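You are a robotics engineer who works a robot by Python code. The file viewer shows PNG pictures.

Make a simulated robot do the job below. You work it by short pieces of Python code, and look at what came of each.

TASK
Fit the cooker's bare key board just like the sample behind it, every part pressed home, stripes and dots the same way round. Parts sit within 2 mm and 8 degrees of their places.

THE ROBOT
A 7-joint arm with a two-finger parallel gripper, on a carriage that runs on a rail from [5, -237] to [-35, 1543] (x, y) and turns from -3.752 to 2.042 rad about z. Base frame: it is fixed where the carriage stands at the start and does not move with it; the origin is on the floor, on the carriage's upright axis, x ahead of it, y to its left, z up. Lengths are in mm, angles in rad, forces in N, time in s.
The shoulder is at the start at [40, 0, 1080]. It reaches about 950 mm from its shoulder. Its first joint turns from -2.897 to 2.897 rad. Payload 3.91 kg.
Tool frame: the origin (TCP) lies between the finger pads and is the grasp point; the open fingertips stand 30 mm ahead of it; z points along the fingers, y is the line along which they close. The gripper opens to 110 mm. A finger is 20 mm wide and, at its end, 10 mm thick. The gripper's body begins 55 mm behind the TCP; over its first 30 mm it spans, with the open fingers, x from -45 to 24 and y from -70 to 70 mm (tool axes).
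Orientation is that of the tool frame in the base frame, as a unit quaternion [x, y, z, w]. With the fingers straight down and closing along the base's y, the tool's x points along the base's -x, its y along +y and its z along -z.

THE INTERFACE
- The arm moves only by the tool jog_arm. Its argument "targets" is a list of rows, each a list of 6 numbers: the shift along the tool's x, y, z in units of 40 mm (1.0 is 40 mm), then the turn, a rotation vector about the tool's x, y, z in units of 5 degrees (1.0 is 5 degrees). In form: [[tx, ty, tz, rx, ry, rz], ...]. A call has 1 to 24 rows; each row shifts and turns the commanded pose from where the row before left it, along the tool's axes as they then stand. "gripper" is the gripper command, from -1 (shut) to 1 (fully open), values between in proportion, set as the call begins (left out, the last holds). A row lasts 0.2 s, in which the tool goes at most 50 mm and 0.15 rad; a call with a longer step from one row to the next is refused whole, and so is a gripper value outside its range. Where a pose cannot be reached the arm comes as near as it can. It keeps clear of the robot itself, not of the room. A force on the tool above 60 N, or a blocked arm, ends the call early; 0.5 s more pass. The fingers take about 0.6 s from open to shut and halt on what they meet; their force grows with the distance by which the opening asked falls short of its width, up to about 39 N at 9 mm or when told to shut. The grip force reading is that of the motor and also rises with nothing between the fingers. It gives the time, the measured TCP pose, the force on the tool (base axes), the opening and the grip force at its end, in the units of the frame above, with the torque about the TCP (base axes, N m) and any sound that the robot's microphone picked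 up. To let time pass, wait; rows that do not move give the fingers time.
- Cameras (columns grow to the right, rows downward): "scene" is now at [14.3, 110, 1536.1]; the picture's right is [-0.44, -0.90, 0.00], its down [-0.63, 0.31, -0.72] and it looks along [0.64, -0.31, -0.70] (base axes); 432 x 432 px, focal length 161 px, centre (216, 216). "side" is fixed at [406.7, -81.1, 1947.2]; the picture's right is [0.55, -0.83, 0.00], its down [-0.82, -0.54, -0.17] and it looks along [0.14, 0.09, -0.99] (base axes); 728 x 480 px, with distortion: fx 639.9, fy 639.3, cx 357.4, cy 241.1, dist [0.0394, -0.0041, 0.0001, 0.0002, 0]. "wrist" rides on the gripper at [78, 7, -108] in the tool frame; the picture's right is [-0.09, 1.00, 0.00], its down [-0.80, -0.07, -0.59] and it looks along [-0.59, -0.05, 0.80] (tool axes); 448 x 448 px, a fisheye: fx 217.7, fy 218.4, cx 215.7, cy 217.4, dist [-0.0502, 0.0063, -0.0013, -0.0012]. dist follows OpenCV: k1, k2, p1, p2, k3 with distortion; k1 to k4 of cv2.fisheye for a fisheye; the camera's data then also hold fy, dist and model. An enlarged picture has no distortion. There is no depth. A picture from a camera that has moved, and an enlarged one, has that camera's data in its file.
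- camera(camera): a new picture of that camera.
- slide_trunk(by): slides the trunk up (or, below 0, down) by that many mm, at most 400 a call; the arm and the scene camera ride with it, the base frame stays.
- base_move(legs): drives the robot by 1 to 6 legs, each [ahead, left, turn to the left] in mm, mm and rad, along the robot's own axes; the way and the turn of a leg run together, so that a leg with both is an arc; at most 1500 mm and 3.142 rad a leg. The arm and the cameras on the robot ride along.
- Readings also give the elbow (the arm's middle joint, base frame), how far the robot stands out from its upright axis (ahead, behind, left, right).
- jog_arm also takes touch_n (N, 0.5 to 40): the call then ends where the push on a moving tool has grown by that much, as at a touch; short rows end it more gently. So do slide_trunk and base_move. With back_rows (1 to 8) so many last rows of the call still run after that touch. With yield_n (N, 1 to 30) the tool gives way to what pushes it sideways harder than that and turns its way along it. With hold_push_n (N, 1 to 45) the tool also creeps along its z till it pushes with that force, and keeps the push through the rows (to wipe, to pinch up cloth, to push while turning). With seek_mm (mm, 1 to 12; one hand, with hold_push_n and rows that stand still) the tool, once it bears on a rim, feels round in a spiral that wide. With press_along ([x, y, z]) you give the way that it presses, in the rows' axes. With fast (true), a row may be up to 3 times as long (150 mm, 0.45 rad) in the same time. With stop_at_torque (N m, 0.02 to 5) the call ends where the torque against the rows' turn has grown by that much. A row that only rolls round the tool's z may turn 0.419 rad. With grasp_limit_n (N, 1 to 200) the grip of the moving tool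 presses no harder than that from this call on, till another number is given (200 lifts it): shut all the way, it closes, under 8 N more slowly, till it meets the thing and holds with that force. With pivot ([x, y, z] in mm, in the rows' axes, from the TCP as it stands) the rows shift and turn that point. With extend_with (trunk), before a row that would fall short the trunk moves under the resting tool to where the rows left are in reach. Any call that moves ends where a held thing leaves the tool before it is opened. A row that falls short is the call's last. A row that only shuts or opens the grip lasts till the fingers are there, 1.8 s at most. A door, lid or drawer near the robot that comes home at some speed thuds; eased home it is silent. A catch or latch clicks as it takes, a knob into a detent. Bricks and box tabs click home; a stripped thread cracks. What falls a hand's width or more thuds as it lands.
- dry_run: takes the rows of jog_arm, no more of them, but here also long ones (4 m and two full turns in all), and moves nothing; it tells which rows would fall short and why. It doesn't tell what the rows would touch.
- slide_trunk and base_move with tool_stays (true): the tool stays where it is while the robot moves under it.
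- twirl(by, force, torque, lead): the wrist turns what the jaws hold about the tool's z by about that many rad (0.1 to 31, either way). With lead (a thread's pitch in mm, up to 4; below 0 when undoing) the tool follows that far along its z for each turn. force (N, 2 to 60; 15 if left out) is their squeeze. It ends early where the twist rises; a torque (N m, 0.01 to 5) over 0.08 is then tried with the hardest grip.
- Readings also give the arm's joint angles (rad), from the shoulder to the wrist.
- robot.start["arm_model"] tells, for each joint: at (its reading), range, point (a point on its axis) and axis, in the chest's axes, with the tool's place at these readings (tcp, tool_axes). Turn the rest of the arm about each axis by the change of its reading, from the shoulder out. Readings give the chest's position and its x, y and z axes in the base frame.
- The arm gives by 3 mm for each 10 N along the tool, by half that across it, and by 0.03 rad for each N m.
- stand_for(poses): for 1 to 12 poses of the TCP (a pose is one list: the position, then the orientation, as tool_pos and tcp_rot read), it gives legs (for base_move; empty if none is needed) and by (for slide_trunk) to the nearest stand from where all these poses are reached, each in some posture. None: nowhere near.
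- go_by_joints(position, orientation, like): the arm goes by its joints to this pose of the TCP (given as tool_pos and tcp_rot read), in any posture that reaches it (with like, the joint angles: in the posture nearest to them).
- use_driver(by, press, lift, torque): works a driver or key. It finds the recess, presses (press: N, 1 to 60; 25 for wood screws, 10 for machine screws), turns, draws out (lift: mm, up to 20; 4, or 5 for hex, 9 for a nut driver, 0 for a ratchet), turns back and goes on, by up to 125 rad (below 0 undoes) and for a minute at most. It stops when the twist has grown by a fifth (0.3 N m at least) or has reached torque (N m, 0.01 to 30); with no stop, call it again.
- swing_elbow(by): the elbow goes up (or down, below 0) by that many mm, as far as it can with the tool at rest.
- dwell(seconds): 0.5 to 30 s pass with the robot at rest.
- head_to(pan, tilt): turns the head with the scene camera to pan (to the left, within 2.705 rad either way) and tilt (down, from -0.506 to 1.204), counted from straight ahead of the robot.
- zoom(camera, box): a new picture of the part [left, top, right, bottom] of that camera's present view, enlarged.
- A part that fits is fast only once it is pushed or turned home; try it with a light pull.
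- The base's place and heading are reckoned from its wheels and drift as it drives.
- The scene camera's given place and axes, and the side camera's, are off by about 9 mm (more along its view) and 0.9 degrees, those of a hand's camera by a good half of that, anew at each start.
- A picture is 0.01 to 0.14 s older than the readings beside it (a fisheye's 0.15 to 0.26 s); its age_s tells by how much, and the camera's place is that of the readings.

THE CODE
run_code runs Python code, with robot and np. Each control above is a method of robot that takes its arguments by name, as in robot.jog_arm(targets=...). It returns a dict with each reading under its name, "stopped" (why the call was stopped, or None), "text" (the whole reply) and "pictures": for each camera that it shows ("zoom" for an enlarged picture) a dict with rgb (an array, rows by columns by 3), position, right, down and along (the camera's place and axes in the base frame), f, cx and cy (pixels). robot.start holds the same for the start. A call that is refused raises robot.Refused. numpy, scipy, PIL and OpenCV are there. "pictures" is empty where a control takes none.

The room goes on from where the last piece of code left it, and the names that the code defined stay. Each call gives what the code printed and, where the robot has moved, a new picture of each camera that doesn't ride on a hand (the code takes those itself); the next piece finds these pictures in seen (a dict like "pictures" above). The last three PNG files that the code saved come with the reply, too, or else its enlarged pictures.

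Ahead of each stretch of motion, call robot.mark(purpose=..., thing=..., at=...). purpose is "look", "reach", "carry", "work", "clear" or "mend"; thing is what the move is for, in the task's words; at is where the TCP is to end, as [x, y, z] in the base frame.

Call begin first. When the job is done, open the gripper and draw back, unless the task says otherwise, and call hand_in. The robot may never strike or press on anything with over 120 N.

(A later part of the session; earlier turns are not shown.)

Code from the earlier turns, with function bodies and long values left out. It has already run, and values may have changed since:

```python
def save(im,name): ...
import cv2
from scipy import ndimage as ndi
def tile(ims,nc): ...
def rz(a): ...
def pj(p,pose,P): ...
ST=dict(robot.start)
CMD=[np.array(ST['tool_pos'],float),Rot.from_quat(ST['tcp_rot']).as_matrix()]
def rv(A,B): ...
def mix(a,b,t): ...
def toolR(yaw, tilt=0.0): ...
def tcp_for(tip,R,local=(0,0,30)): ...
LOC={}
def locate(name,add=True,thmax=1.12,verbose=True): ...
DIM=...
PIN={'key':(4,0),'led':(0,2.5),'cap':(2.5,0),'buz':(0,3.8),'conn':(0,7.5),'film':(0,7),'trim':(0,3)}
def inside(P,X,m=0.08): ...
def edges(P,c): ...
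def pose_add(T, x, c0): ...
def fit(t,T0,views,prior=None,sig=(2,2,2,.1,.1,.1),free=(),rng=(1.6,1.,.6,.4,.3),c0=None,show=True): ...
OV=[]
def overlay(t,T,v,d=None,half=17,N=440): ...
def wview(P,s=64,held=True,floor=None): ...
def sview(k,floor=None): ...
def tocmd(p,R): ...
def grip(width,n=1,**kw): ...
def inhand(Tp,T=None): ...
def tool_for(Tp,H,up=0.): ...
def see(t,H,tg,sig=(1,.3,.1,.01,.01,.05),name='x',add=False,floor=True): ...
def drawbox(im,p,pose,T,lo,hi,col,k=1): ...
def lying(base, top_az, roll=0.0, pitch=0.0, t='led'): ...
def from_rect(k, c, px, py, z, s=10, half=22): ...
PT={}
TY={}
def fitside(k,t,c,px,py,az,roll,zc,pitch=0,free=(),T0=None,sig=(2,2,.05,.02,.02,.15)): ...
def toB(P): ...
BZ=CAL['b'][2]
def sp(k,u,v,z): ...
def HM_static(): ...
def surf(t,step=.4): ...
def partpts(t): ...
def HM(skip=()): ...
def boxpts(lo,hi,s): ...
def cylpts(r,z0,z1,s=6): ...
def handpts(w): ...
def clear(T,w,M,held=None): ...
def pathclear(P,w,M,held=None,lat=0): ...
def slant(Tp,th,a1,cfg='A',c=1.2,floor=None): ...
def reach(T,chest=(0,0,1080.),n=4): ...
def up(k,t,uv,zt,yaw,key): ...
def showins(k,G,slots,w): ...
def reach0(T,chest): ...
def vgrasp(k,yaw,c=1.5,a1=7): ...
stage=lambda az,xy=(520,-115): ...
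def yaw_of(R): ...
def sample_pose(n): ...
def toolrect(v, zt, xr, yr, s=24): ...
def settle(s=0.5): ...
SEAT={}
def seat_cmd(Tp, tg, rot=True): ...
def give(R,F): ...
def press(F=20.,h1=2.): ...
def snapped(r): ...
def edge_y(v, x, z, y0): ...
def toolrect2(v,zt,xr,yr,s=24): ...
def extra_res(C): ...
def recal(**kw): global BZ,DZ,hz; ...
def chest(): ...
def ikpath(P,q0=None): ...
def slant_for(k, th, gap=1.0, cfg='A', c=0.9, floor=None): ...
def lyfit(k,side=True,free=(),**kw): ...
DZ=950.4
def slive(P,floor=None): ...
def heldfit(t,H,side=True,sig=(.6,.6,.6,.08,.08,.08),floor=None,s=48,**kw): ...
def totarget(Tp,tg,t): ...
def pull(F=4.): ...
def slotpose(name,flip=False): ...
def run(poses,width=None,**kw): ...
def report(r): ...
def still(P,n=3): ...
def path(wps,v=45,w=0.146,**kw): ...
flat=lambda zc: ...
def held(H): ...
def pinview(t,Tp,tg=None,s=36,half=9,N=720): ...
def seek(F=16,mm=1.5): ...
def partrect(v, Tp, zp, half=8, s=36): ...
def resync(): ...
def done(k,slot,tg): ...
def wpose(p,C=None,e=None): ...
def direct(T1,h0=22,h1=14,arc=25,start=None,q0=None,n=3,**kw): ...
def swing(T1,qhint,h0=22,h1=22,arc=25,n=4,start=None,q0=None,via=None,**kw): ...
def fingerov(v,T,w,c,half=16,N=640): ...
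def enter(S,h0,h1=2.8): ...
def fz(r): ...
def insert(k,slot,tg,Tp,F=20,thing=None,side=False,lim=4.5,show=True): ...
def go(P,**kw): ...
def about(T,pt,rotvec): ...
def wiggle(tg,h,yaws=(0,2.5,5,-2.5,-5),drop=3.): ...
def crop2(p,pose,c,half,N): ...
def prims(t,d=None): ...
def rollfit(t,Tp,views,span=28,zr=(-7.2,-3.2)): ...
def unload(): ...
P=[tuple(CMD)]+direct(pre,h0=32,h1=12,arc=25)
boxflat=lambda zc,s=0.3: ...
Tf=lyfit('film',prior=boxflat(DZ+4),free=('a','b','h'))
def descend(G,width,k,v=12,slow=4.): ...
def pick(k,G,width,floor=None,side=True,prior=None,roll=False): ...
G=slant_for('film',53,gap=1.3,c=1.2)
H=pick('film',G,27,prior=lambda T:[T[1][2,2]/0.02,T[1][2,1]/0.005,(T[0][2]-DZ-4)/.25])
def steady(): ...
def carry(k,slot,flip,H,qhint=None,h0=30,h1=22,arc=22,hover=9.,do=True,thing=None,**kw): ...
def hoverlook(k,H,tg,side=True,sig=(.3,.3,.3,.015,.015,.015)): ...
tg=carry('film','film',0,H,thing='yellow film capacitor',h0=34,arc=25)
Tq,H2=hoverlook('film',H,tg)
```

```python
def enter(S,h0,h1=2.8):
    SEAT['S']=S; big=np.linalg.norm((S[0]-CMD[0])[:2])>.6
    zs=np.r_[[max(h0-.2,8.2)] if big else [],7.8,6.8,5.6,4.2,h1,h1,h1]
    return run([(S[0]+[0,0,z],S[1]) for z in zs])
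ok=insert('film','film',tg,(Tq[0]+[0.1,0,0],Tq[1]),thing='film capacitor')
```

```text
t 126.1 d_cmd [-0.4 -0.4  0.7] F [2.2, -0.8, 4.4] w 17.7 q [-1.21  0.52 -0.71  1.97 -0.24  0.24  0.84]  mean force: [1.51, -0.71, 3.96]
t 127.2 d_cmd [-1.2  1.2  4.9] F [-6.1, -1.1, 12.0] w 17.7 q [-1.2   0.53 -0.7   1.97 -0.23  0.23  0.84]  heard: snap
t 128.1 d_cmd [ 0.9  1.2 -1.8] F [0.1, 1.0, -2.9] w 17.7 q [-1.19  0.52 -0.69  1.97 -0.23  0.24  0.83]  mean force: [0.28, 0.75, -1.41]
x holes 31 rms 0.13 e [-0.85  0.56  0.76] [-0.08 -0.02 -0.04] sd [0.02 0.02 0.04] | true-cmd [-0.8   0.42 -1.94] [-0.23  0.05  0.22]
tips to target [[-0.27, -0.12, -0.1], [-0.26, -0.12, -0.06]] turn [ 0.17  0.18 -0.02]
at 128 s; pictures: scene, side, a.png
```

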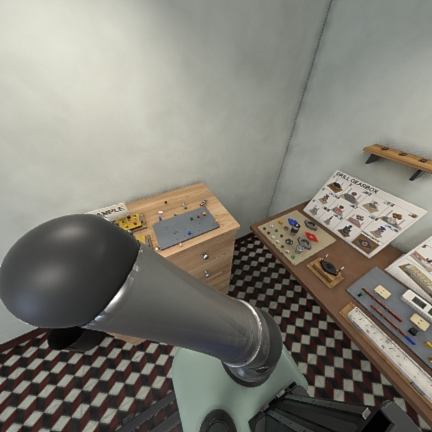

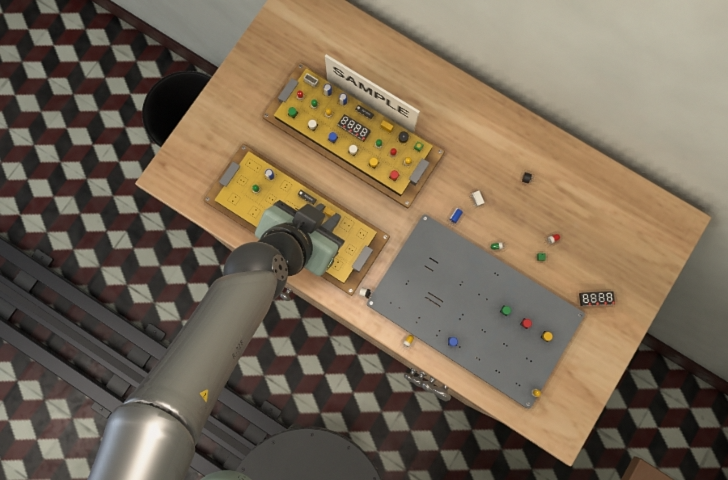

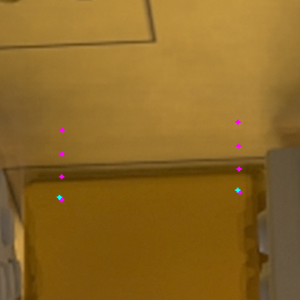

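```python
def give(R,F):
    f=R.T@np.array(F,float); return R@(f*[.26,.26,.36])
unload()
k='buz'; PT[k][0][2]=DZ+8.; v=sview('n_buz')
Tb=fit('buz',PT[k],[v],prior=flat(DZ+8.),sig=(2,2,.1,.2,.2,.2),show=False); a=rollfit('buz',Tb,[v],span=60,zr=(-7.2,-3.8))
Tb=(Tb[0],Tb[1]@rz(np.radians(a))); PT[k]=Tb; print(Tb)
save(overlay('buz',Tb,v),'a.png')
for th in(44,48,52):
    G=slant(Tb,th,11.5,c=1.); H=inhand(Tb,G); print(th,clear(G,24,HM([k])),reach0(G,chest())); showins(k,G,['buz'],19)
```

```text
fit buz pos [ 786.66 -156.06  958.39] axis [-0.29  0.96 -0.  ] x [-0.14 -0.04 -0.99] moved [-0.15  0.16  0.01] [ 0.16  0.08 -0.08] sd [0.08 0.06 0.07] [0.72 2.34 0.51] {}
roll ['best 7.0 (7.0..7.5) ncc 0.86'] joint 7.0
(array([ 786.66, -156.06,  958.39]), array([[-0.26, -0.92, -0.29],
       [-0.08, -0.28,  0.96],
       [-0.96,  0.27, -0.  ]]))
44 {'fing': 1.0, 'body': 46.1, 'motor': 37.9, 'cam': 143.1, 'wrist': 27.0} (array([-0.29,  1.2 ,  0.  ,  0.64, -0.79,  1.38, -1.39]), np.float64(7.529410738618413e-13))
   buz buz 0 hand az 166 tilt 46 turn 139 err 0.0 mg 0.27 [-0.28  0.3  -0.05  2.3   1.04 -0.38 -0.64] [-3.3, 32.0, 82.2, 72.1, 87.2]
   buz buz 1 hand az -14 tilt 46 turn 104 err 0.0 mg 0.07 [-0.02  1.   -0.05  0.99  0.22  1.94 -2.92] [-3.3, 28.6, 106.2, -6.9, 41.2]
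48 {'fing': 1.0, 'body': 44.4, 'motor': 31.7, 'cam': 140.2, 'wrist': 6.0} (array([-0.3 ,  1.21,  0.  ,  0.65, -0.86,  1.39, -1.35]), np.float64(1.2257381307889124e-12))
   buz buz 0 hand az 166 tilt 42 turn 139 err 0.0 mg 0.30 [ 0.12  0.31  0.37  2.26 -1.83  0.42  2.15] [-2.3, 37.8, 79.0, 78.5, 96.2]
   buz buz 1 hand az -14 tilt 42 turn 104 err 0.0 mg 0.17 [ 0.18  0.98  0.37  1.06 -0.04  1.84 -2.74] [-2.3, 37.9, 101.9, 5.2, 50.2]
52 {'fing': 1.0, 'body': 41.5, 'motor': 25.3, 'cam': 136.6, 'wrist': -12.7} (array([-0.32,  1.22,  0.  ,  0.65, -0.92,  1.41, -1.31]), np.float64(4.825788188352802e-12))
   buz buz 0 hand az 166 tilt 38 turn 139 err 0.0 mg 0.34 [-0.12  0.29  0.09  2.22 -1.53  0.3   1.88] [-1.3, 43.5, 77.0, 85.3, 99.8]
   buz buz 1 hand az -14 tilt 38 turn 104 err 0.0 mg 0.24 [ 0.29  0.97  0.59  1.12 -0.19  1.77 -2.64] [-1.3, 47.4, 98.9, 17.2, 58.8]
at 128 s; pictures: a.png
```

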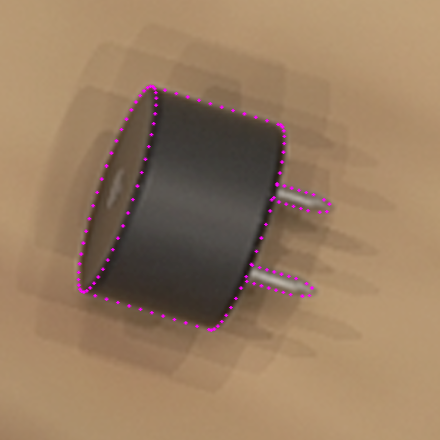

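```python
G=slant(PT['buz'],45,12.3,c=1.2); pre=(G[0]+[0,0,20],G[1])
P=[tuple(CMD)]+direct(pre,h0=32,h1=20,arc=45,v1=2,acc=9); print(pathclear(P,24,HM(['film']))); print(ikpath(P)[0][::4])
P2=[tuple(CMD)]+swing(pre,[-0.29,1.2,0,0.64,-0.79,1.38,-1.39],h0=32,h1=20,arc=45,v1=2,acc=9); print(pathclear(P2,24,HM(['film'])))
```

```text
direct 20 err 0.0 max step [0.11 0.07 0.08 0.1  0.05 0.11 0.2 ] end [-0.38  1.19 -0.29  0.62 -0.53  1.36 -1.47]
{'fing': (3.4, 0.0), 'body': (54.8, 0.0), 'motor': (56.6, 20.7), 'cam': (125.9, 0.0), 'wrist': (39.8, 20.7)}
[[-1.19  0.52 -0.69  1.97 -0.23  0.25  0.83]
 [-0.95  0.44 -0.51  1.82 -0.19  0.49  0.45]
 [-0.63  0.57 -0.32  1.46 -0.16  0.91 -0.24]
 [-0.49  0.8  -0.27  1.07 -0.28  1.23 -0.79]
 [-0.4   1.07 -0.27  0.72 -0.46  1.37 -1.3 ]
 [-0.38  1.19 -0.29  0.62 -0.53  1.36 -1.47]]
swing 21 err 0.0 max step [0.06 0.09 0.03 0.15 0.04 0.09 0.16] end [-0.37  1.19 -0.27  0.62 -0.55  1.36 -1.47]
{'fing': (3.4, 0.0), 'body': (54.8, 0.0), 'motor': (56.6, 21.7), 'cam': (125.9, 0.0), 'wrist': (39.8, 21.7)}
at 128 s; pictures: none, as the robot has not moved
```

```python
robot.mark(purpose='reach',thing='black buzzer',at=list(map(float,G[0])))
go(P,width=24,skip=['film']); settle()
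T=locate('x',add=False); Tb=lyfit('buz',prior=lambda T:[T[1][2,2]/0.004,(T[0][2]-DZ-8)/.3,(T[1][2,1]-PT['buz'][1][2,1])/.01])
```

```text
rows 24 clear {'fing': (3.4, 0.0), 'body': (54.8, 0.0), 'motor': (56.6, 20.7), 'cam': (125.9, 0.0), 'wrist': (39.8, 20.7)}
t 133.3 d_cmd [-0.6  0.8 -0.7] F [-0.9, -0.3, -0.4] w 23.9 q [-0.36  1.18 -0.23  0.63 -0.58  1.36 -1.46]  mean force: [0.11, 0.13, 0.0]
x holes 14 rms 0.04 e [0.17 0.46 0.23] [-0.08  0.02  0.1 ] sd [0.18 0.23 0.58] | true-cmd [-1.32  1.25 -0.62] [-0.04  0.14  0.09]
fit buz pos [ 787.04 -155.92  958.08] axis [-0.31  0.95 -0.  ] x [-0.26 -0.09 -0.96] moved [ 0.27  0.1  -0.31] [-0.07  0.02  1.32] sd [0.07 0.05 0.2 ] [0.26 0.54 0.37] {}
at 134 s; pictures: scene, side, fit.png
```

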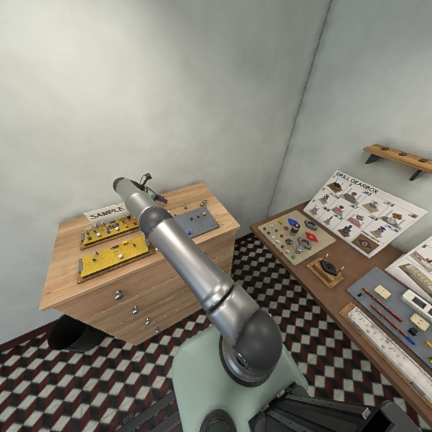

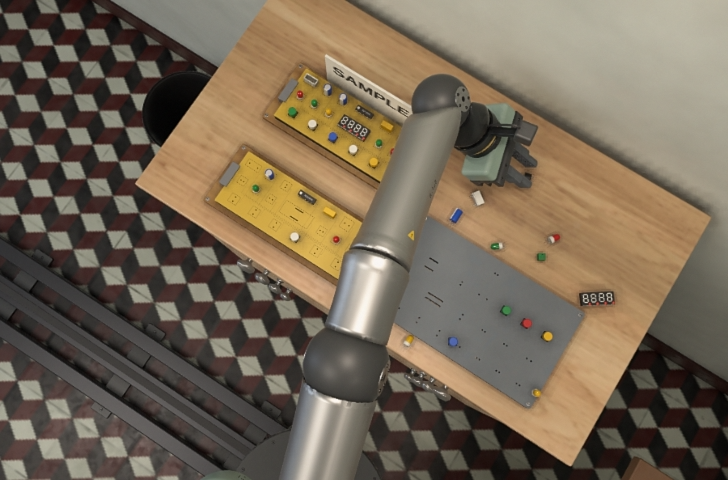

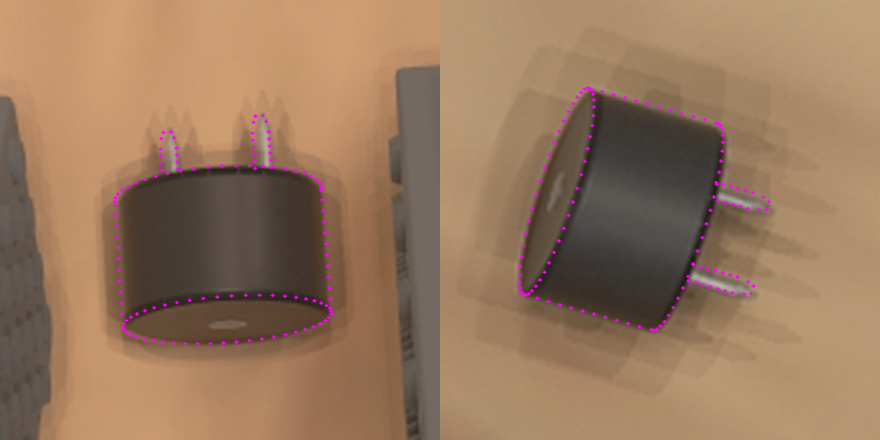

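```python
PT['buz']=Tb; G=slant(Tb,45,12.1,c=1.3,floor=DZ-.2)
def setroll(t,H,side=True,span=25,zr=(-7.2,-3.2)):
    Tq=held(H); c=Tq[0]+Tq[1]@[0,0,-3]; vs=[wview(c,60)]+([slive(c)] if side else [])
    a=rollfit(t,Tq,vs,span=span,zr=zr); return (H[0],H[1]@rz(np.radians(a)))
H=pick('buz',G,24,prior=lambda T:[T[1][2,2]/0.03,(T[0][2]-DZ-7.9)/.4])
if H: H=setroll('buz',H,zr=(-7.2,-3.8))
```

```text
clear at grasp {'fing': 1.1, 'body': 45.0, 'motor': 36.5, 'cam': 142.6, 'wrist': 19.7}
t 135.4 d_cmd [ 0.5  1.7 -0.3] F [-0.2, 0.2, 0.8] w 23.9 q [-0.37  1.18 -0.23  0.69 -0.59  1.3  -1.43]  
t 136.0 d_cmd [ 0.4  1.6 -0.1] F [-1.0, -0.3, 0.3] w 14.2 q [-0.37  1.18 -0.23  0.69 -0.59  1.3  -1.43]  mean force: [-0.05, 0.31, 0.06]
x holes 9 rms 0.05 e [-1.16 -0.15 -0.01] [-0.14  0.01  0.13] sd [0.2  0.22 0.54] | true-cmd [-0.82  1.01 -0.46] [ 0.19 -0.23  0.05]
vs plan [ 0.51 -0.24  0.16]
fit buz pos [ 787.06 -155.9   958.15] axis [-0.3   0.95 -0.  ] x [-0.18 -0.06 -0.98] moved [-0.46 -0.14  0.06] [ 1.43 -4.67 -0.36] sd [0.11 0.08 0.26] [0.8  1.95 0.58] {}
in hand [ 2.93  0.52 33.69] change [ 0.04  0.52 -0.05] [3.21 0.08 3.7 ] corners along the part [-2.43, 11.78]
roll ['best 5.5 (5.0..6.0) ncc 0.82', 'best 6.0 (6.0..6.5) ncc 0.87'] joint 6.0
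at 136 s; pictures: scene, side, fit.png
```

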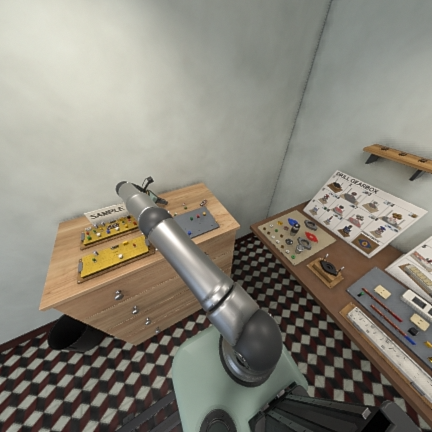

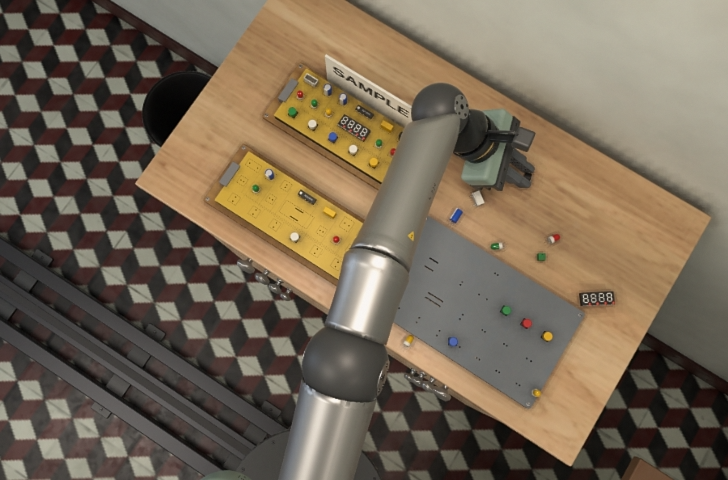

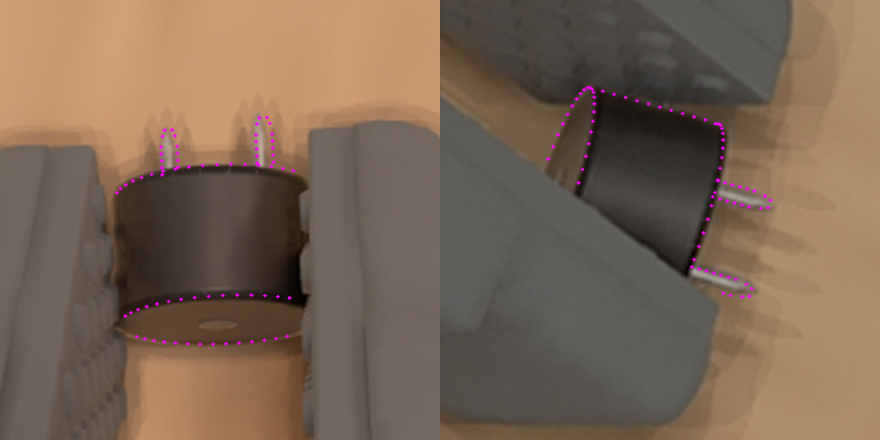

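```python
def pincentre(t,Tp,v,zr=(-4.8,-3.4)):
    im=cv2.GaussianBlur(np.log(v['p']['rgb'].astype(np.float32)+25),(0,0),.5); d=v['pose'][0]-Tp[0]; e=np.cross(Tp[1][:,2],d); e/=np.linalg.norm(e)
    L=np.arange(-2,2.001,.02); zz,ll=np.meshgrid(np.arange(zr[0],zr[1],.1),L); out=[]
    for s in(-1,1):
        X=Tp[0]+Tp[1]@[s*PIN[t][0],s*PIN[t][1],0]+zz[...,None]*Tp[1][:,2]+ll[...,None]*e
        if inside(prims(t)[:-2],((X[100,7]+np.linspace(0,.2,80)[:,None]*(v['pose'][0]-X[100,7]))-Tp[0])@Tp[1]).any(): continue
        uv=pj(v['p'],v['pose'],X.reshape(-1,3)).reshape(*zz.shape,2).astype(np.float32)-.5
        x=cv2.remap(im,uv[...,0],uv[...,1],cv2.INTER_CUBIC).mean(1); c=np.c_[x[:,0]-x[:,2],x[:,0]-x[:,1]]   # colour only: shadows and highlights drop out
        g=np.gradient(ndi.gaussian_filter1d(c[:,0],3)); w=29; sc=np.roll(g,-w)-np.roll(g,w); sc[abs(L)>.9]=-9
        out.append(L[sc.argmax()])
    print('pins off by',np.round(out,2)); return (np.mean(out) if out else 0.)*e
def centre(t,H):
    Tq=held(H); d=pincentre(t,Tq,wview(Tq[0]+Tq[1]@[0,0,-3],60)); return (H[0]+LOC['T'][1].T@d,H[1])
H=centre('buz',H); print(H[0]); H=centre('buz',H)
a=pinview('buz',held(H),None,s=40,half=8,N=400)
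tg=carry('buz','buz',0,H,do=False,h0=36,arc=40); tg=carry('buz','buz',0,H,do=False,h0=36,arc=40,qhint=[-.9,.4,-.5,2.2,0,0.1,.5]); save(a,'a.png')
```

```text
pins off by [0.34 0.4 ]
[ 2.95  0.15 33.67]
pins off by [0.04 0.04]
direct 22 err 0.0 max step [0.13 0.07 0.12 0.09 0.04 0.08 0.2 ] end [-1.46  0.71 -1.02  2.   -0.25  0.25  1.23]
seat clear {'fing': -16.7, 'body': 33.2, 'motor': 81.4, 'cam': 74.2, 'wrist': 89.2}
{'fing': (5.2, 0.0), 'body': (42.5, 21.7), 'motor': (40.6, 0.0), 'cam': (79.8, 21.7), 'wrist': (23.9, 0.0), 'part': (3.9, 0.0)}
[[-0.36  1.18 -0.23  0.66 -0.59  1.32 -1.45]
 [-0.41  0.98 -0.23  0.87 -0.48  1.28 -1.12]
 [-0.52  0.74 -0.28  1.23 -0.34  1.07 -0.57]
 [-0.72  0.56 -0.41  1.57 -0.29  0.77  0.04]
 [-1.15  0.52 -0.75  1.86 -0.35  0.45  0.79]
 [-1.47  0.69 -1.02  1.99 -0.26  0.26  1.23]]
swing 23 err 0.0 max step [0.07 0.09 0.06 0.14 0.04 0.08 0.17] end [-1.45  0.69 -1.    2.   -0.32  0.25  1.29]
seat clear {'fing': -16.7, 'body': 33.2, 'motor': 81.4, 'cam': 74.2, 'wrist': 89.2}
{'fing': (5.1, 0.0), 'body': (42.5, 22.7), 'motor': (40.4, 0.0), 'cam': (79.8, 22.7), 'wrist': (23.8, 0.0), 'part': (3.8, 0.0)}
[[-0.36  1.18 -0.23  0.66 -0.59  1.32 -1.45]
 [-0.5   0.9  -0.3   1.09 -0.59  1.11 -1.03]
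 [-0.72  0.7  -0.44  1.44 -0.58  0.87 -0.38]
 [-0.95  0.6  -0.6   1.67 -0.55  0.68  0.23]
 [-1.22  0.58 -0.81  1.85 -0.48  0.49  0.83]
 [-1.45  0.65 -1.    1.98 -0.34  0.3   1.25]]
at 136 s; pictures: a.png
```

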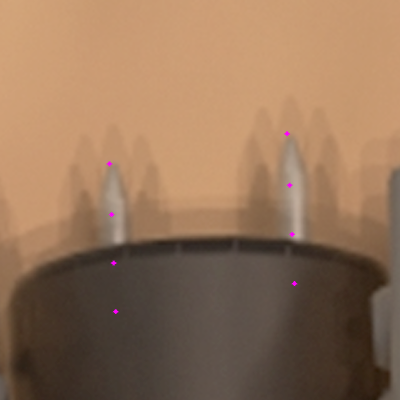

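```python
M=HM(['buz'])
for h in(2.8,5,9):
    print(h,[(w,clear(tool_for(tg,H,h),w,M)['fing']) for w in(15,17,18,19,20,21)])
tg=carry('buz','buz',0,H,h0=36,arc=40,thing='black buzzer')
def lockroll(Tq): return lambda T:[(T[1][:,0]@Tq[1][:,1])/0.002]
def hoverlook(k,H,tg,side=True,sig=(.25,.25,.25,.012,.012,.012)):
    t=TY[k]; locate('x',add=False); T0=held(H); print('as gripped:',end=' '); totarget(T0,tg,t)
    Tq,H2=heldfit(t,H,side=side,sig=sig,show=False,prior=lockroll(T0))
    if t in PIN: H2=centre(t,H2); Tq=held(H2)
    totarget(Tq,tg,t)
    save(tile(OV+([pinview(t,Tq,tg,s=40,half=10,N=440)] if t in PIN else []),3),'a.png'); return Tq,H2
Tq,H2=hoverlook('buz',H,tg)
```

```text
2.8 [(15, -0.2), (17, -0.2), (18, -0.2), (19, -0.2), (20, -12.5), (21, -13.9)]
5 [(15, 2.0), (17, 2.0), (18, 2.0), (19, 2.0), (20, -10.3), (21, -11.7)]
9 [(15, 6.0), (17, 6.0), (18, 6.0), (19, 6.0), (20, -6.3), (21, -7.7)]
direct 22 err 0.0 max step [0.13 0.07 0.12 0.09 0.04 0.08 0.2 ] end [-1.46  0.71 -1.02  2.   -0.25  0.25  1.23]
seat clear {'fing': -16.7, 'body': 33.2, 'motor': 81.4, 'cam': 74.2, 'wrist': 89.2}
rows 24 clear {'fing': (5.2, 0.0), 'body': (42.5, 21.7), 'motor': (40.6, 0.0), 'cam': (79.8, 21.7), 'wrist': (23.9, 0.0), 'part': (3.9, 0.0)}
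t 141.1 d_cmd [ 0.4 -0.3 -0.6] F [0.1, -0.1, 0.3] w 14.2 q [-1.46  0.69 -1.    2.   -0.33  0.25  1.3 ]  mean force: [0.01, 0.07, -0.32]
t 141.3 d_cmd [ 0.4 -0.3 -0.7] F [-0.6, -0.8, 0.5] w 14.2 q [-1.46  0.69 -1.    2.   -0.33  0.25  1.3 ]  mean force: [0.02, 0.44, 0.44]
x holes 23 rms 0.12 e [-0.79  1.94 -0.83] [-0.14  0.12 -0.02] sd [0.02 0.03 0.04] | true-cmd [-1.41  0.15  0.25] [-0.23 -0.02  0.09]
as gripped: tips to target [[0.99, 0.04, -9.59], [1.0, 0.04, -9.56]] turn [ 0.23  0.02 -0.09]
fit buz pos [559.6   41.7  983.52] axis [-0.   -0.01  1.  ] x [1.   0.02 0.  ] moved [ 0.22 -0.15  0.02] [ 0.5  -0.06 -0.  ] sd [0.06 0.06 0.06] [0.4  0.39 0.11] {}
in hand [ 2.76  0.07 33.82] change [-0.19 -0.04  0.16] [-0.35  0.08  0.35] corners along the part [-2.46, 11.76]
pins off by [-0.6  -0.68]
tips to target [[0.53, -0.51, -9.59], [0.55, -0.51, -9.62]] turn [-0.27  0.08 -0.09]
at 142 s; pictures: scene, side, a.png
```

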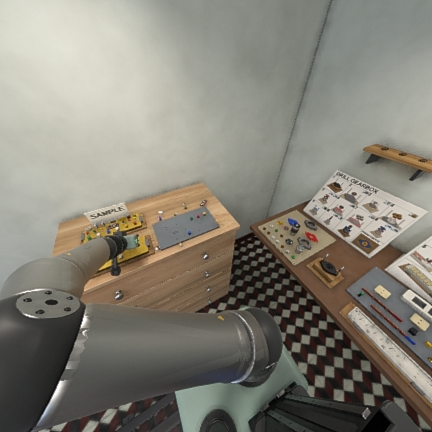

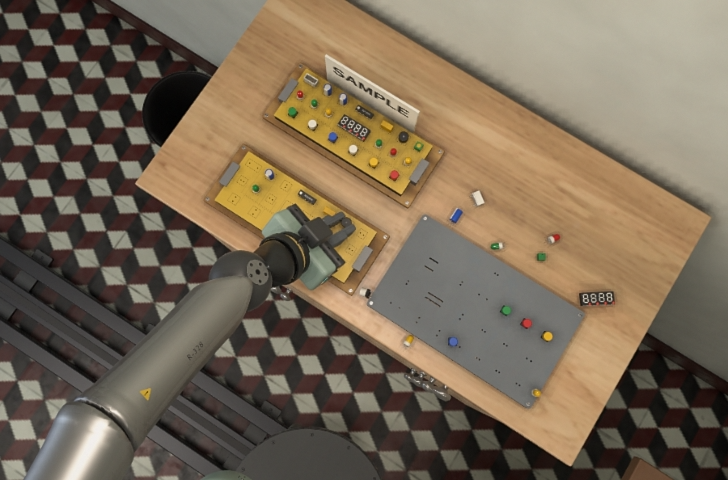

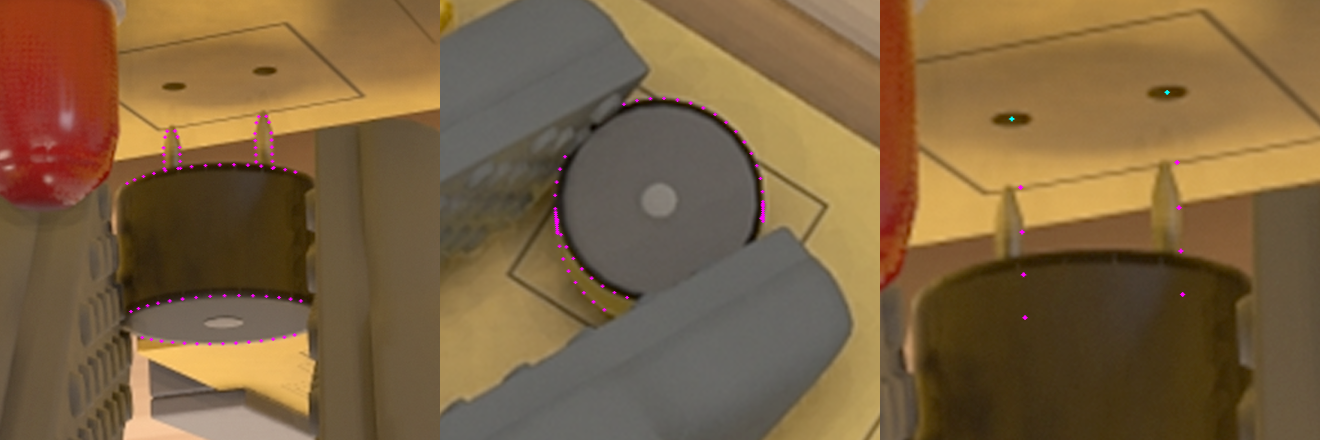

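```python
def hoverlook(k,H,tg,side=True,sig=(.25,.12,.25,.012,.012,.012)):
    t=TY[k]; locate('x',add=False); T0=held(H); print('as gripped:',end=' '); totarget(T0,tg,t)
    yl=LOC['T'][1][:,1]
    Tq,H2=heldfit(t,H,side=side,sig=(.25,.25,.25,*sig[3:]),show=False,prior=lambda T:[(T[1][:,0]@T0[1][:,1])/0.002,((T[0]-T0[0])@yl)/.08]); totarget(Tq,tg,t)
    save(tile(OV+([pinview(t,Tq,tg,s=40,half=10,N=440)] if t in PIN else []),3),'a.png'); return Tq,H2
H=(np.array([2.8,0.12,33.79]),H[1]); Tq=held(H); totarget(Tq,tg,'buz')
S=seat_cmd(Tq,tg); robot.mark(purpose='work',thing='start the buzzer in its holes',at=list(map(float,S[0]+[0,0,3])))
r=enter(S,9.6,h1=2.3)
locate('x',add=False); Tq,H2=heldfit('buz',H,show=False,floor=BZ+.3,prior=lockroll(held(H))); totarget(Tq,tg,'buz')
save(tile(OV+[pinview('buz',Tq,tg,s=40,half=10,N=440)],3),'a.png')
```

```text
tips to target [[0.8, 0.08, -9.61], [0.81, 0.09, -9.58]] turn [ 0.23  0.02 -0.09]
t 143.5 d_cmd [-1.3  1.9  1.5] F [-0.1, 0.3, 4.7] w 14.2 q [-1.46  0.71 -1.    2.01 -0.32  0.23  1.31]  mean force: [0.22, -1.03, 5.09]
x holes 23 rms 0.16 e [-0.86  0.69  0.07] [-0.14  0.13  0.01] sd [0.02 0.02 0.04] | true-cmd [-1.66  0.43  1.88] [-0.04 -0.44  0.17]
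fit buz pos [560.39  42.16 978.03] axis [-0.01 -0.02  1.  ] x [1.   0.02 0.01] moved [ 0.06 -0.14  0.05] [ 0.92 -0.01  0.01] sd [0.07 0.06 0.07] [0.51 0.5  0.11] {}
in hand [ 2.71  0.08 33.81] change [-0.09 -0.04  0.02] [-0.63  0.25  0.63] corners along the part [-2.52, 11.74]
tips to target [[-0.07, -0.46, -4.05], [-0.06, -0.45, -4.19]] turn [-1.12  0.44 -0.08]
at 144 s; pictures: scene, side, a.png
```

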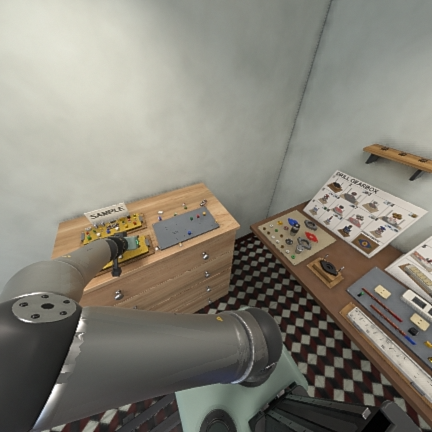

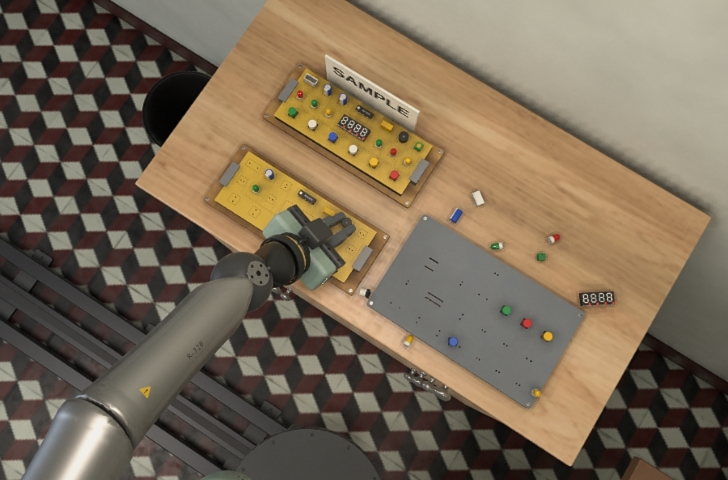

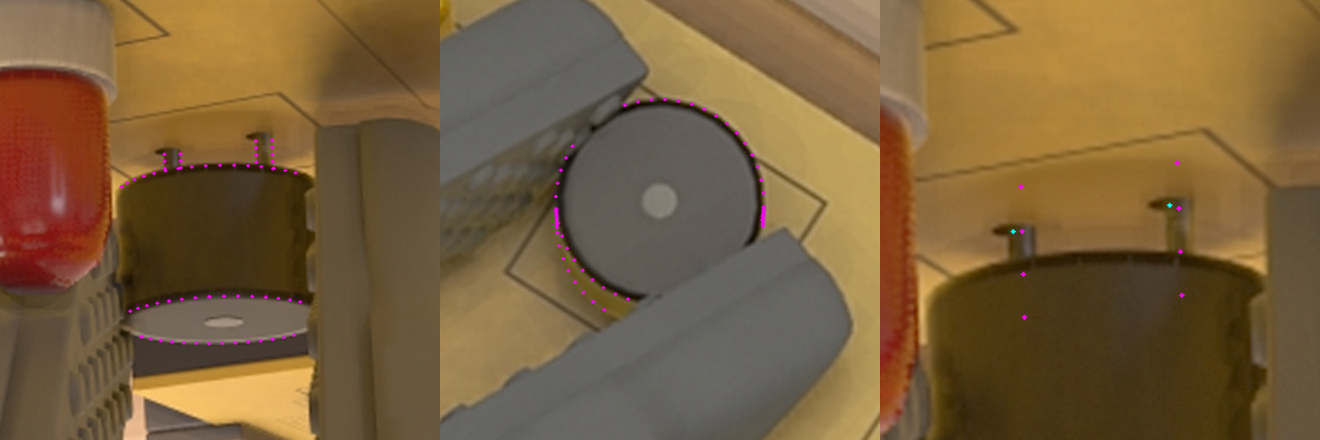

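```python
c=CMD[0].copy()
r=run([(c+[0.1,-.45,-.6],CMD[1]),(c+[0.2,-.5,-1.8],CMD[1])]+[(c+[0.2,-.5,-1.8],CMD[1])]*2)
locate('x',add=False); Tq,H2=heldfit('buz',H,show=False,floor=BZ+.3,prior=lockroll(held(H))); totarget(Tq,tg,'buz')
save(pinview('buz',Tq,tg,s=40,half=10,N=360),'a.png')
```

```text
t 144.4 d_cmd [0.8 1.  2.8] F [-2.4, 0.1, 8.6] w 13.8 q [-1.45  0.71 -1.    2.01 -0.32  0.22  1.31]  mean force: [-2.6, -0.04, 8.63]
x holes 21 rms 0.23 e [-0.83  0.68  0.06] [-0.1   0.05  0.03] sd [0.02 0.02 0.04] | true-cmd [-1.87  0.84  2.46] [-0.05 -0.52  0.23]
fit buz pos [560.35  42.09 976.86] axis [-0.01 -0.02  1.  ] x [1.   0.02 0.01] moved [ 0.   -0.12  0.07] [0.81 0.05 0.01] sd [0.07 0.07 0.07] [0.62 0.5  0.11] {}
in hand [ 2.74  0.07 33.75] change [-0.06 -0.05 -0.04] [-0.54  0.27  0.54] corners along the part [-2.55, 11.72]
tips to target [[-0.04, -0.38, -2.88], [-0.02, -0.38, -3.01]] turn [-0.99  0.46 -0.14]
at 144 s; pictures: scene, side, a.png
```

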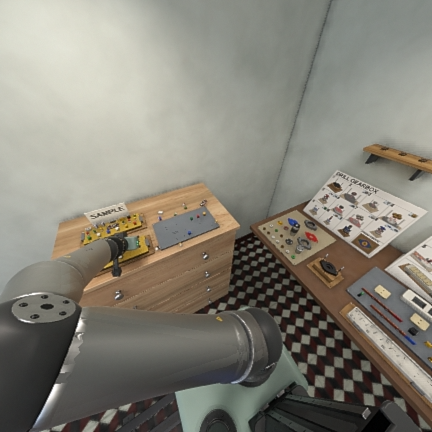

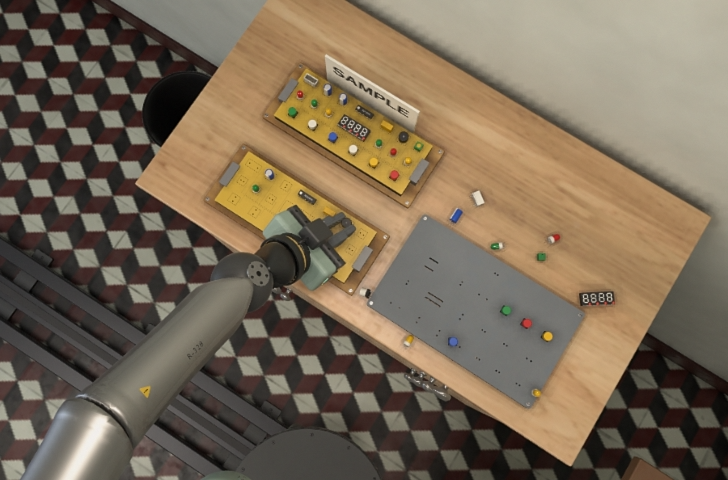

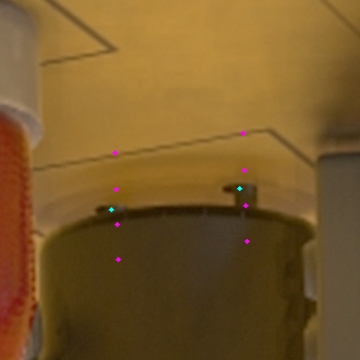

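```python
def toppress(k,slot,tg,wopen,yaw,back=None,thing=None,h=None):
    t=TY[k]; h=h or DIM[t]['h']; F=np.array(ST['mean force']); T=LOC['T']
    robot.mark(purpose='work',thing='press the %s home from above'%(thing or k),at=list(map(float,tg[0]+[0,0,h+30])))
    c=CMD[0]+give(CMD[1],F)*.9; run([(c,CMD[1])]*2)
    off=np.array([1.0,-.3,0.3]); R=toolR(yaw); top=tg[0]+[0,0,h]+off
    A=(CMD[0]+[0,0,h+9],CMD[1]); B=(tcp_for(top+[0,0,13],R),R); mid=mix(A,B,.5); mid=(tcp_for(top+[0,0,17],mid[1]),mid[1])
    P=[tuple(CMD)]+path([A,mid,B],v0=4,v=24,blend=10)
    print(pathclear(P,wopen,HM([k]))); run(P,width=wopen)
    run([(tcp_for(top+[0,0,z],R),R) for z in(12,10,7.5,6,6,6)],width=1.5); settle()
    locate('x',add=False); Tq=fit(t,(tg[0]+[0,0,3],tg[1]),[wview(tg[0]+[0,0,6],56,floor=BZ+.3)],sig=(.3,.3,.3,.08,.08,.01))
    print('tip over top',LOC['T'][0]+LOC['T'][1]@[0,0,30]-(Tq[0]+Tq[1]@[0,0,h]))
    return R
def toppress2(k,slot,tg,R,F=17,h=None,shift=(0,0,0)):
    h=h or DIM[TY[k]]['h']; S=tocmd(tcp_for(tg[0]+[0,0,h]+shift,R),R); SEAT['S']=S
    r=run([(S[0]+[0,0,z],S[1]) for z in(4,2,0,-2,-.27*F,-.38*F,-.38*F)]); ok=snapped(r)
    if ok: done(k,slot,tg)
    return ok
R=toppress('buz','buz',tg,18.3,-20,thing='buzzer')
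```

```text
t 144.9 d_cmd [2.  0.8 0.3] F [1.4, 1.4, 0.5] w 13.8 q [-1.45  0.71 -1.    2.01 -0.32  0.22  1.31]  
{'fing': (-0.2, 0.0), 'body': (36.1, 0.0), 'motor': (84.6, 0.0), 'cam': (73.5, 0.0), 'wrist': (92.1, 0.0)}
t 147.3 d_cmd [-0.8 -0.1  0.9] F [-0.4, -0.1, 0.4] w 18.1 q [-0.67  0.6  -0.33  1.52  0.21  1.05  0.63]  
t 148.9 d_cmd [-0.7  0.1 -0.1] F [-0.4, 0.0, 0.1] w 0.0 q [-0.66  0.6  -0.33  1.53  0.22  1.04  0.63]  mean force: [-0.07, 0.03, 0.03]
x holes 43 rms 0.13 e [-0.78  1.17 -0.22] [-0.08  0.09  0.16] sd [0.08 0.02 0.02] | true-cmd [-1.65  0.16  0.46] [ 0.1  -0.22  0.18]
fit buz pos [560.31  41.49 976.96] axis [0.01 0.03 1.  ] x [ 1.    0.02 -0.01] moved [-0.01 -0.19  0.04] [-1.59  0.6   0.  ] sd [0.18 0.2  0.28] [4.17 4.18 0.57] {}
tip over top [-0.57 -0.03  3.72]
at 149 s; pictures: scene, side, fit.png
```

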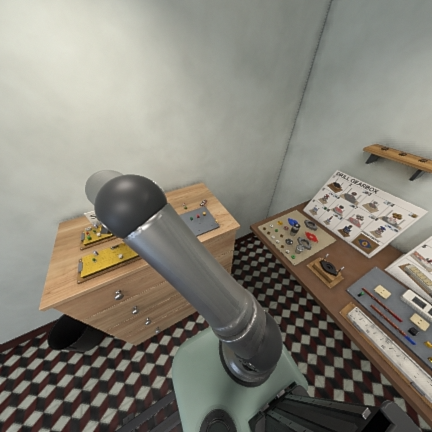

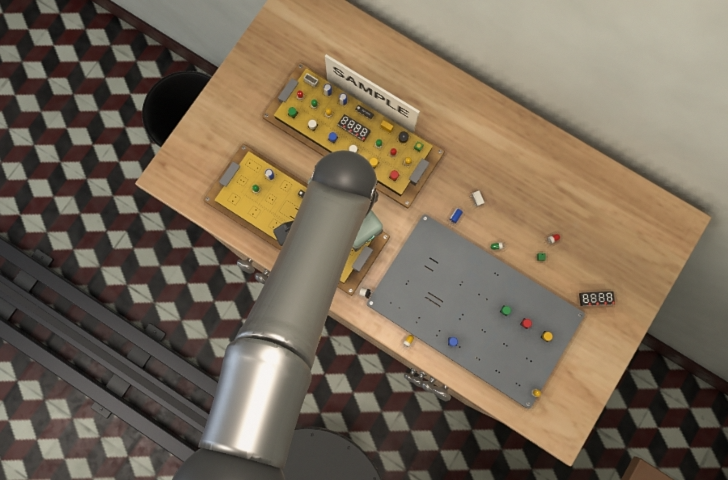

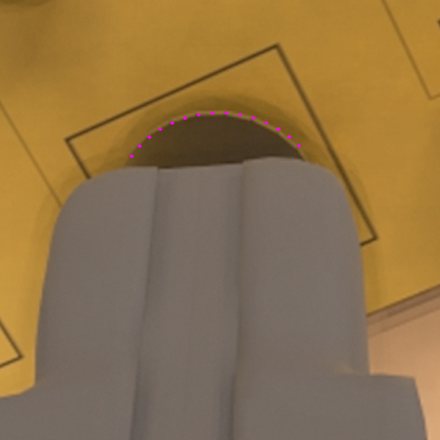

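```python
ok=toppress2('buz','buz',tg,R); locate('x',add=False); print('tip over seat top',LOC['T'][0][2]-30-BZ-DIM['buz']['h'])
unload(); save(np.zeros((8,8,3)),'a.png')
```

```text
t 150.9 d_cmd [-0.8  2.5  7.1] F [-1.4, -0.2, 17.8] w 0.0 q [-0.66  0.62 -0.33  1.52  0.22  1.03  0.64]  heard: snap
x holes 41 rms 0.15 e [ 0.02  1.74 -0.14] [-0.07 -0.    0.11] sd [0.08 0.02 0.03] | true-cmd [-0.86  0.86  7.36] [-0.12 -0.46 -0.14]
tip over seat top 0.44136513858024884
at 151 s; pictures: scene, side, a.png
```

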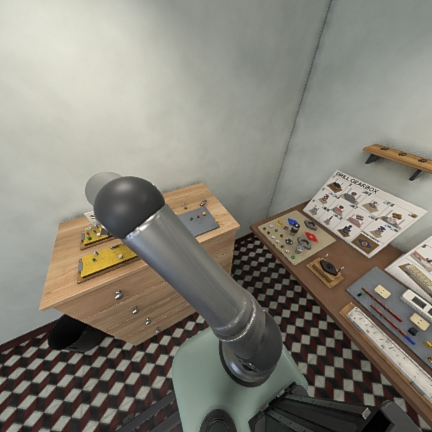

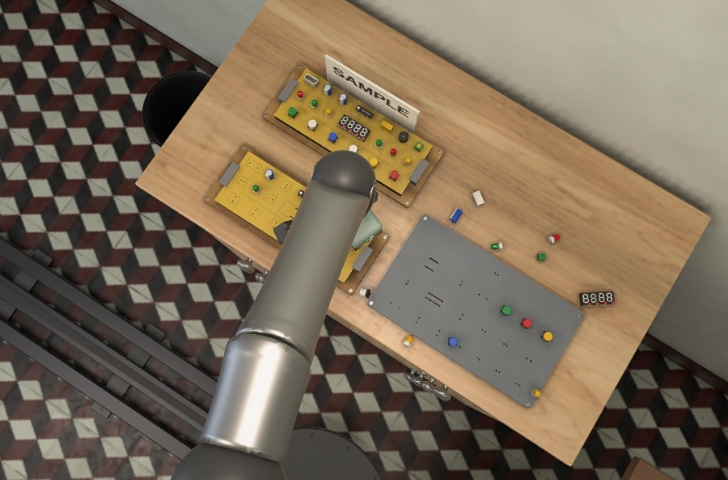

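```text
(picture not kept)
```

```python
OFFS=np.array([1.0,-.3,0.2])     # commanded minus true, at rest
def cmdof(T): return T[0]+OFFS,T[1]
def goto_pick(k,G,width,thing,h0=30,h1=14,arc=15,above=20,wrel=None,qhint=None,skip=(),**kw):
    pre=cmdof((G[0]+[0,0,above],G[1])); robot.mark(purpose='reach',thing=thing,at=list(map(float,G[0])))
    f=(lambda **a:direct(pre,**a)) if qhint is None else (lambda **a:swing(pre,qhint,**a))
    P=f(h0=h0,h1=h1,arc=arc,v1=2,acc=9,**kw)
    if wrel is not None:
        n=next(i for i,T in enumerate(P) if T[0][2]>CMD[0][2]+min(h0-6,22))+1
        run(([tuple(CMD)] if wrel>3 else [])+P[:n],width=wrel); P=P[n:]
    else: P=[tuple(CMD)]+P
    go(P,width=width,skip=skip); settle(); return locate('x',add=False)
k='conn'; PT[k][0][2]=DZ+4.9; G=slant(PT[k],10,12.6,c=1.5); print(clear(G,31,HM([k])),reach0(G,chest()))
goto_pick(k,G,31,'white connector',h0=36,wrel=1.5)
Tc=lyfit(k,prior=boxflat(DZ+4.9),free=('a','b','h'))
```

```text
{'fing': 1.5, 'body': 82.6, 'motor': 81.6, 'cam': 128.8, 'wrist': 123.8} (array([-0.1 ,  1.05, -0.  ,  0.78,  0.11,  1.45,  0.69]), np.float64(5.02325926431035e-13))
direct 10 err 0.0 max step [0.09 0.09 0.01 0.15 0.03 0.08 0.02] end [-0.21  1.06 -0.31  0.74  0.38  1.52  0.59]
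t 151.8 d_cmd [-0.8  0.8 -1.6] F [0.5, 0.0, 0.1] w 0.0 q [-0.65  0.6  -0.33  1.49  0.21  1.09  0.64]  
rows 11 clear {'fing': (21.7, 7.7), 'body': (99.1, 7.7), 'motor': (101.8, 7.7), 'cam': (149.3, 7.7), 'wrist': (144.0, 7.7)}
t 154.0 d_cmd [-2.2  0.7 -0.5] F [0.0, -0.5, -0.2] w 30.9 q [-0.22  1.04 -0.3   0.77  0.37  1.5   0.59]  mean force: [-0.02, -0.19, 0.07]
x holes 22 rms 0.08 e [-0.85  1.37 -0.57] [ 0.01  0.1  -0.03] sd [0.12 0.12 0.13] | true-cmd [-2.39  0.59 -0.29] [-0.   -0.12 -0.11]
fit conn pos [ 709.52 -101.64  955.34] axis [ 0.82 -0.57  0.  ] x [ 0.  0. -1.] moved [-0.05  0.4   0.04] [ 0.07  0.01 -0.15] sd [0.07 0.06 0.22] [0.22 0.22 0.28] {'a': 4.55, 'b': 10.86, 'h': 12.06}
at 155 s; pictures: scene, side, fit.png
```

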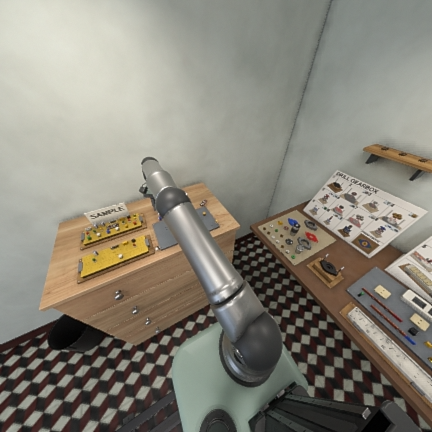

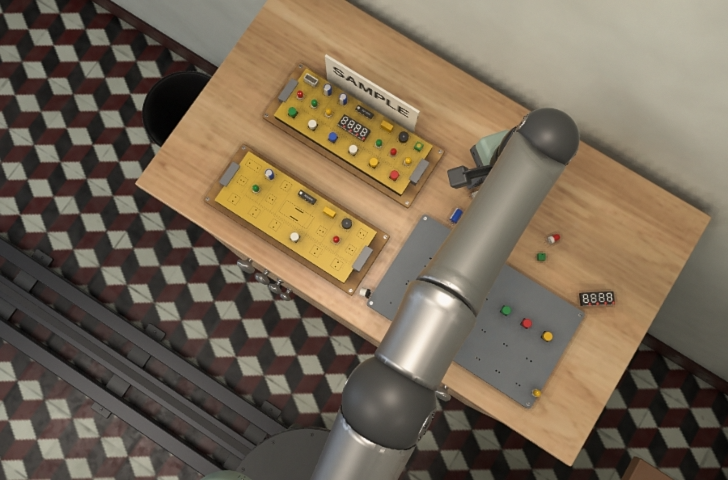

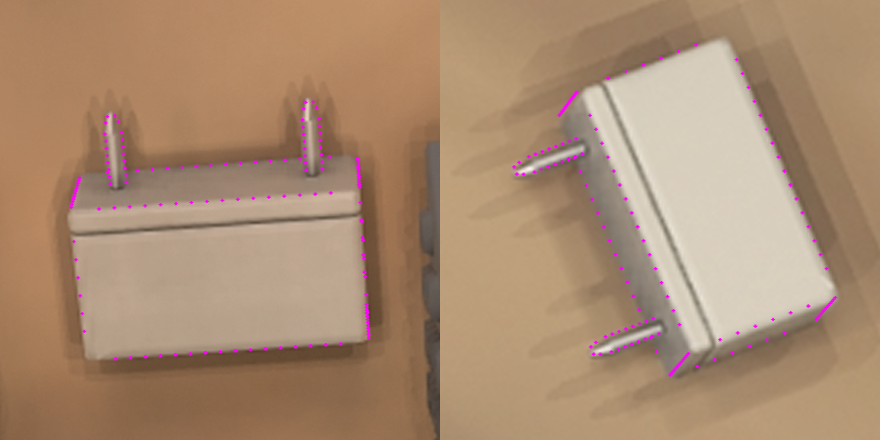

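```python
DIM['conn'].update(a=4.65,b=10.9,h=12.05); PT[k]=Tc; G=slant(Tc,10,12.6,c=1.5)
HTOP=DZ+10.
def first_grip(k,G,width):
    r=descend(G,width,k); assert not r['stopped']
    grip(0); T=locate('x',add=False); print('vs plan',T[0]-G[0]); H=inhand(PT[k]); H=(H[0]*[1,0,1],H[1]); z0=PT[k][0][2]; T0=held(H)
    Tq,H=heldfit(TY[k],H,side=False,prior=lambda T:[(T[0][2]-z0)/.2,(T[1][:,0]@T0[1][:,1])/.01,(T[1][2,2]-T0[1][2,2])/.02],show=False); return H
def staged(Tp,az,xy,dz=10.):
    a=Tp[1][:,2]; Rr=rz(np.radians(az)-np.arctan2(a[1],a[0])); return np.array([xy[0],xy[1],Tp[0][2]+dz]),Rr@Tp[1]
def lay(k,H,Ts,thing,h0=30,h1=20,arc=6,qhint=None):
    L=cmdof(tool_for(Ts,H)); robot.mark(purpose='carry',thing=thing+', laid on the holder for a new grip',at=list(map(float,L[0])))
    pre=(L[0]+[0,0,5],L[1]); kw=dict(h0=h0,h1=h1,arc=arc,v1=3,acc=9)
    P=(direct(pre,**kw) if qhint is None else swing(pre,qhint,**kw))+[(L[0]+[0,0,z],L[1]) for z in(3,1.5,.5,0)]
    r=go(P,skip=[k],held=(TY[k],H),minc=-.1); PT[k]=Ts; return r
def pivot(k,G,wopen,thing,n=None,lift=.8):
    g=cmdof(G); robot.mark(purpose='reach',thing=thing,at=list(map(float,G[0])))
    A=tuple(CMD); n=n or int(np.degrees(np.linalg.norm(rv(A[1],g[1])))/7)+2; P=[A]
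    ca=A[0]+A[1]@[-10,0,30]; cb=g[0]+g[1]@[-10,0,30]
    for u in np.linspace(0,1,n+1)[1:]:
        t=.5*u+.5*(3*u*u-2*u**3); R=mix(A,g,t)[1]; c=ca+(cb-ca)*t+[0,0,lift*np.sin(np.pi*u)**.5]; p=c-R@[-10,0,30]
        p[2]+=max(0,min(ca[2],cb[2],(A[0]+A[1]@[10,0,30])[2])+lift*np.sin(np.pi*u)**.5-(p+R@[10,0,30])[2]); P.append((p,R))
    go(P,width=wopen,skip=[k],minc=-.1); return locate('x',add=False)
H=first_grip(k,G,31); Ts=staged(held(H),-55,(520,-98))
G2=slant(Ts,60,12.6,c=1.3,floor=HTOP); print(clear(G2,28,HM([k])),reach0(G2,chest()))
lay(k,H,Ts,'white connector')
```

```text
clear at grasp {'fing': 1.5, 'body': 82.6, 'motor': 81.6, 'cam': 128.8, 'wrist': 123.8}
t 156.1 d_cmd [ 0.3  2.2 -1.2] F [0.4, -0.9, 0.1] w 30.9 q [-0.22  1.06 -0.3   0.78  0.37  1.47  0.59]  
t 156.7 d_cmd [ 0.2  2.2 -1.2] F [-0.6, -0.5, 0.2] w 21.3 q [-0.22  1.06 -0.3   0.78  0.37  1.47  0.59]  mean force: [0.2, -0.03, 0.02]
x holes 19 rms 0.08 e [-0.93  0.33 -0.6 ] [0.03 0.01 0.11] sd [0.11 0.11 0.11] | true-cmd [-1.46  0.53 -0.79] [-0.01 -0.26 -0.06]
vs plan [ 0.93 -0.05 -0.5 ]
fit conn pos [ 709.94 -101.02  955.34] axis [ 0.82 -0.57  0.  ] x [ 0. -0. -1.] moved [0.12 0.2  0.02] [-0.11 -0.18  0.03] sd [0.09 0.11 0.2 ] [0.59 0.63 0.59] {}
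in hand [ 3.95  0.23 28.44] change [0.01 0.23 0.  ] [-0.01 -0.22 -0.03] corners along the part [-6.23, 13.46]
{'fing': 1.3, 'body': 30.8, 'motor': 12.4, 'cam': 127.7, 'wrist': 33.5} (array([0.12, 0.85, 0.  , 1.46, 0.7 , 1.66, 0.58]), np.float64(2.998078184291894e-13))
direct 10 err 0.0 max step [0.05 0.12 0.02 0.21 0.01 0.1  0.05] end [-0.43  0.5  -0.39  1.8   0.4   1.01  0.8 ]
rows 17 clear {'fing': (1.2, 13.7), 'body': (82.3, 13.7), 'motor': (81.4, 13.7), 'cam': (132.4, 0.0), 'wrist': (123.6, 13.7), 'part': (0.6, 13.7)}
t 160.2 d_cmd [ 0.2  0.2 -1.2] F [-0.2, 0.2, 0.8] w 21.3 q [-0.45  0.51 -0.41  1.81  0.42  0.99  0.78]  mean force: [-0.37, -0.2, -0.06]
at 160 s; pictures: scene, side, 817_zoom.png, 818_zoom.png, 819_zoom.png
```

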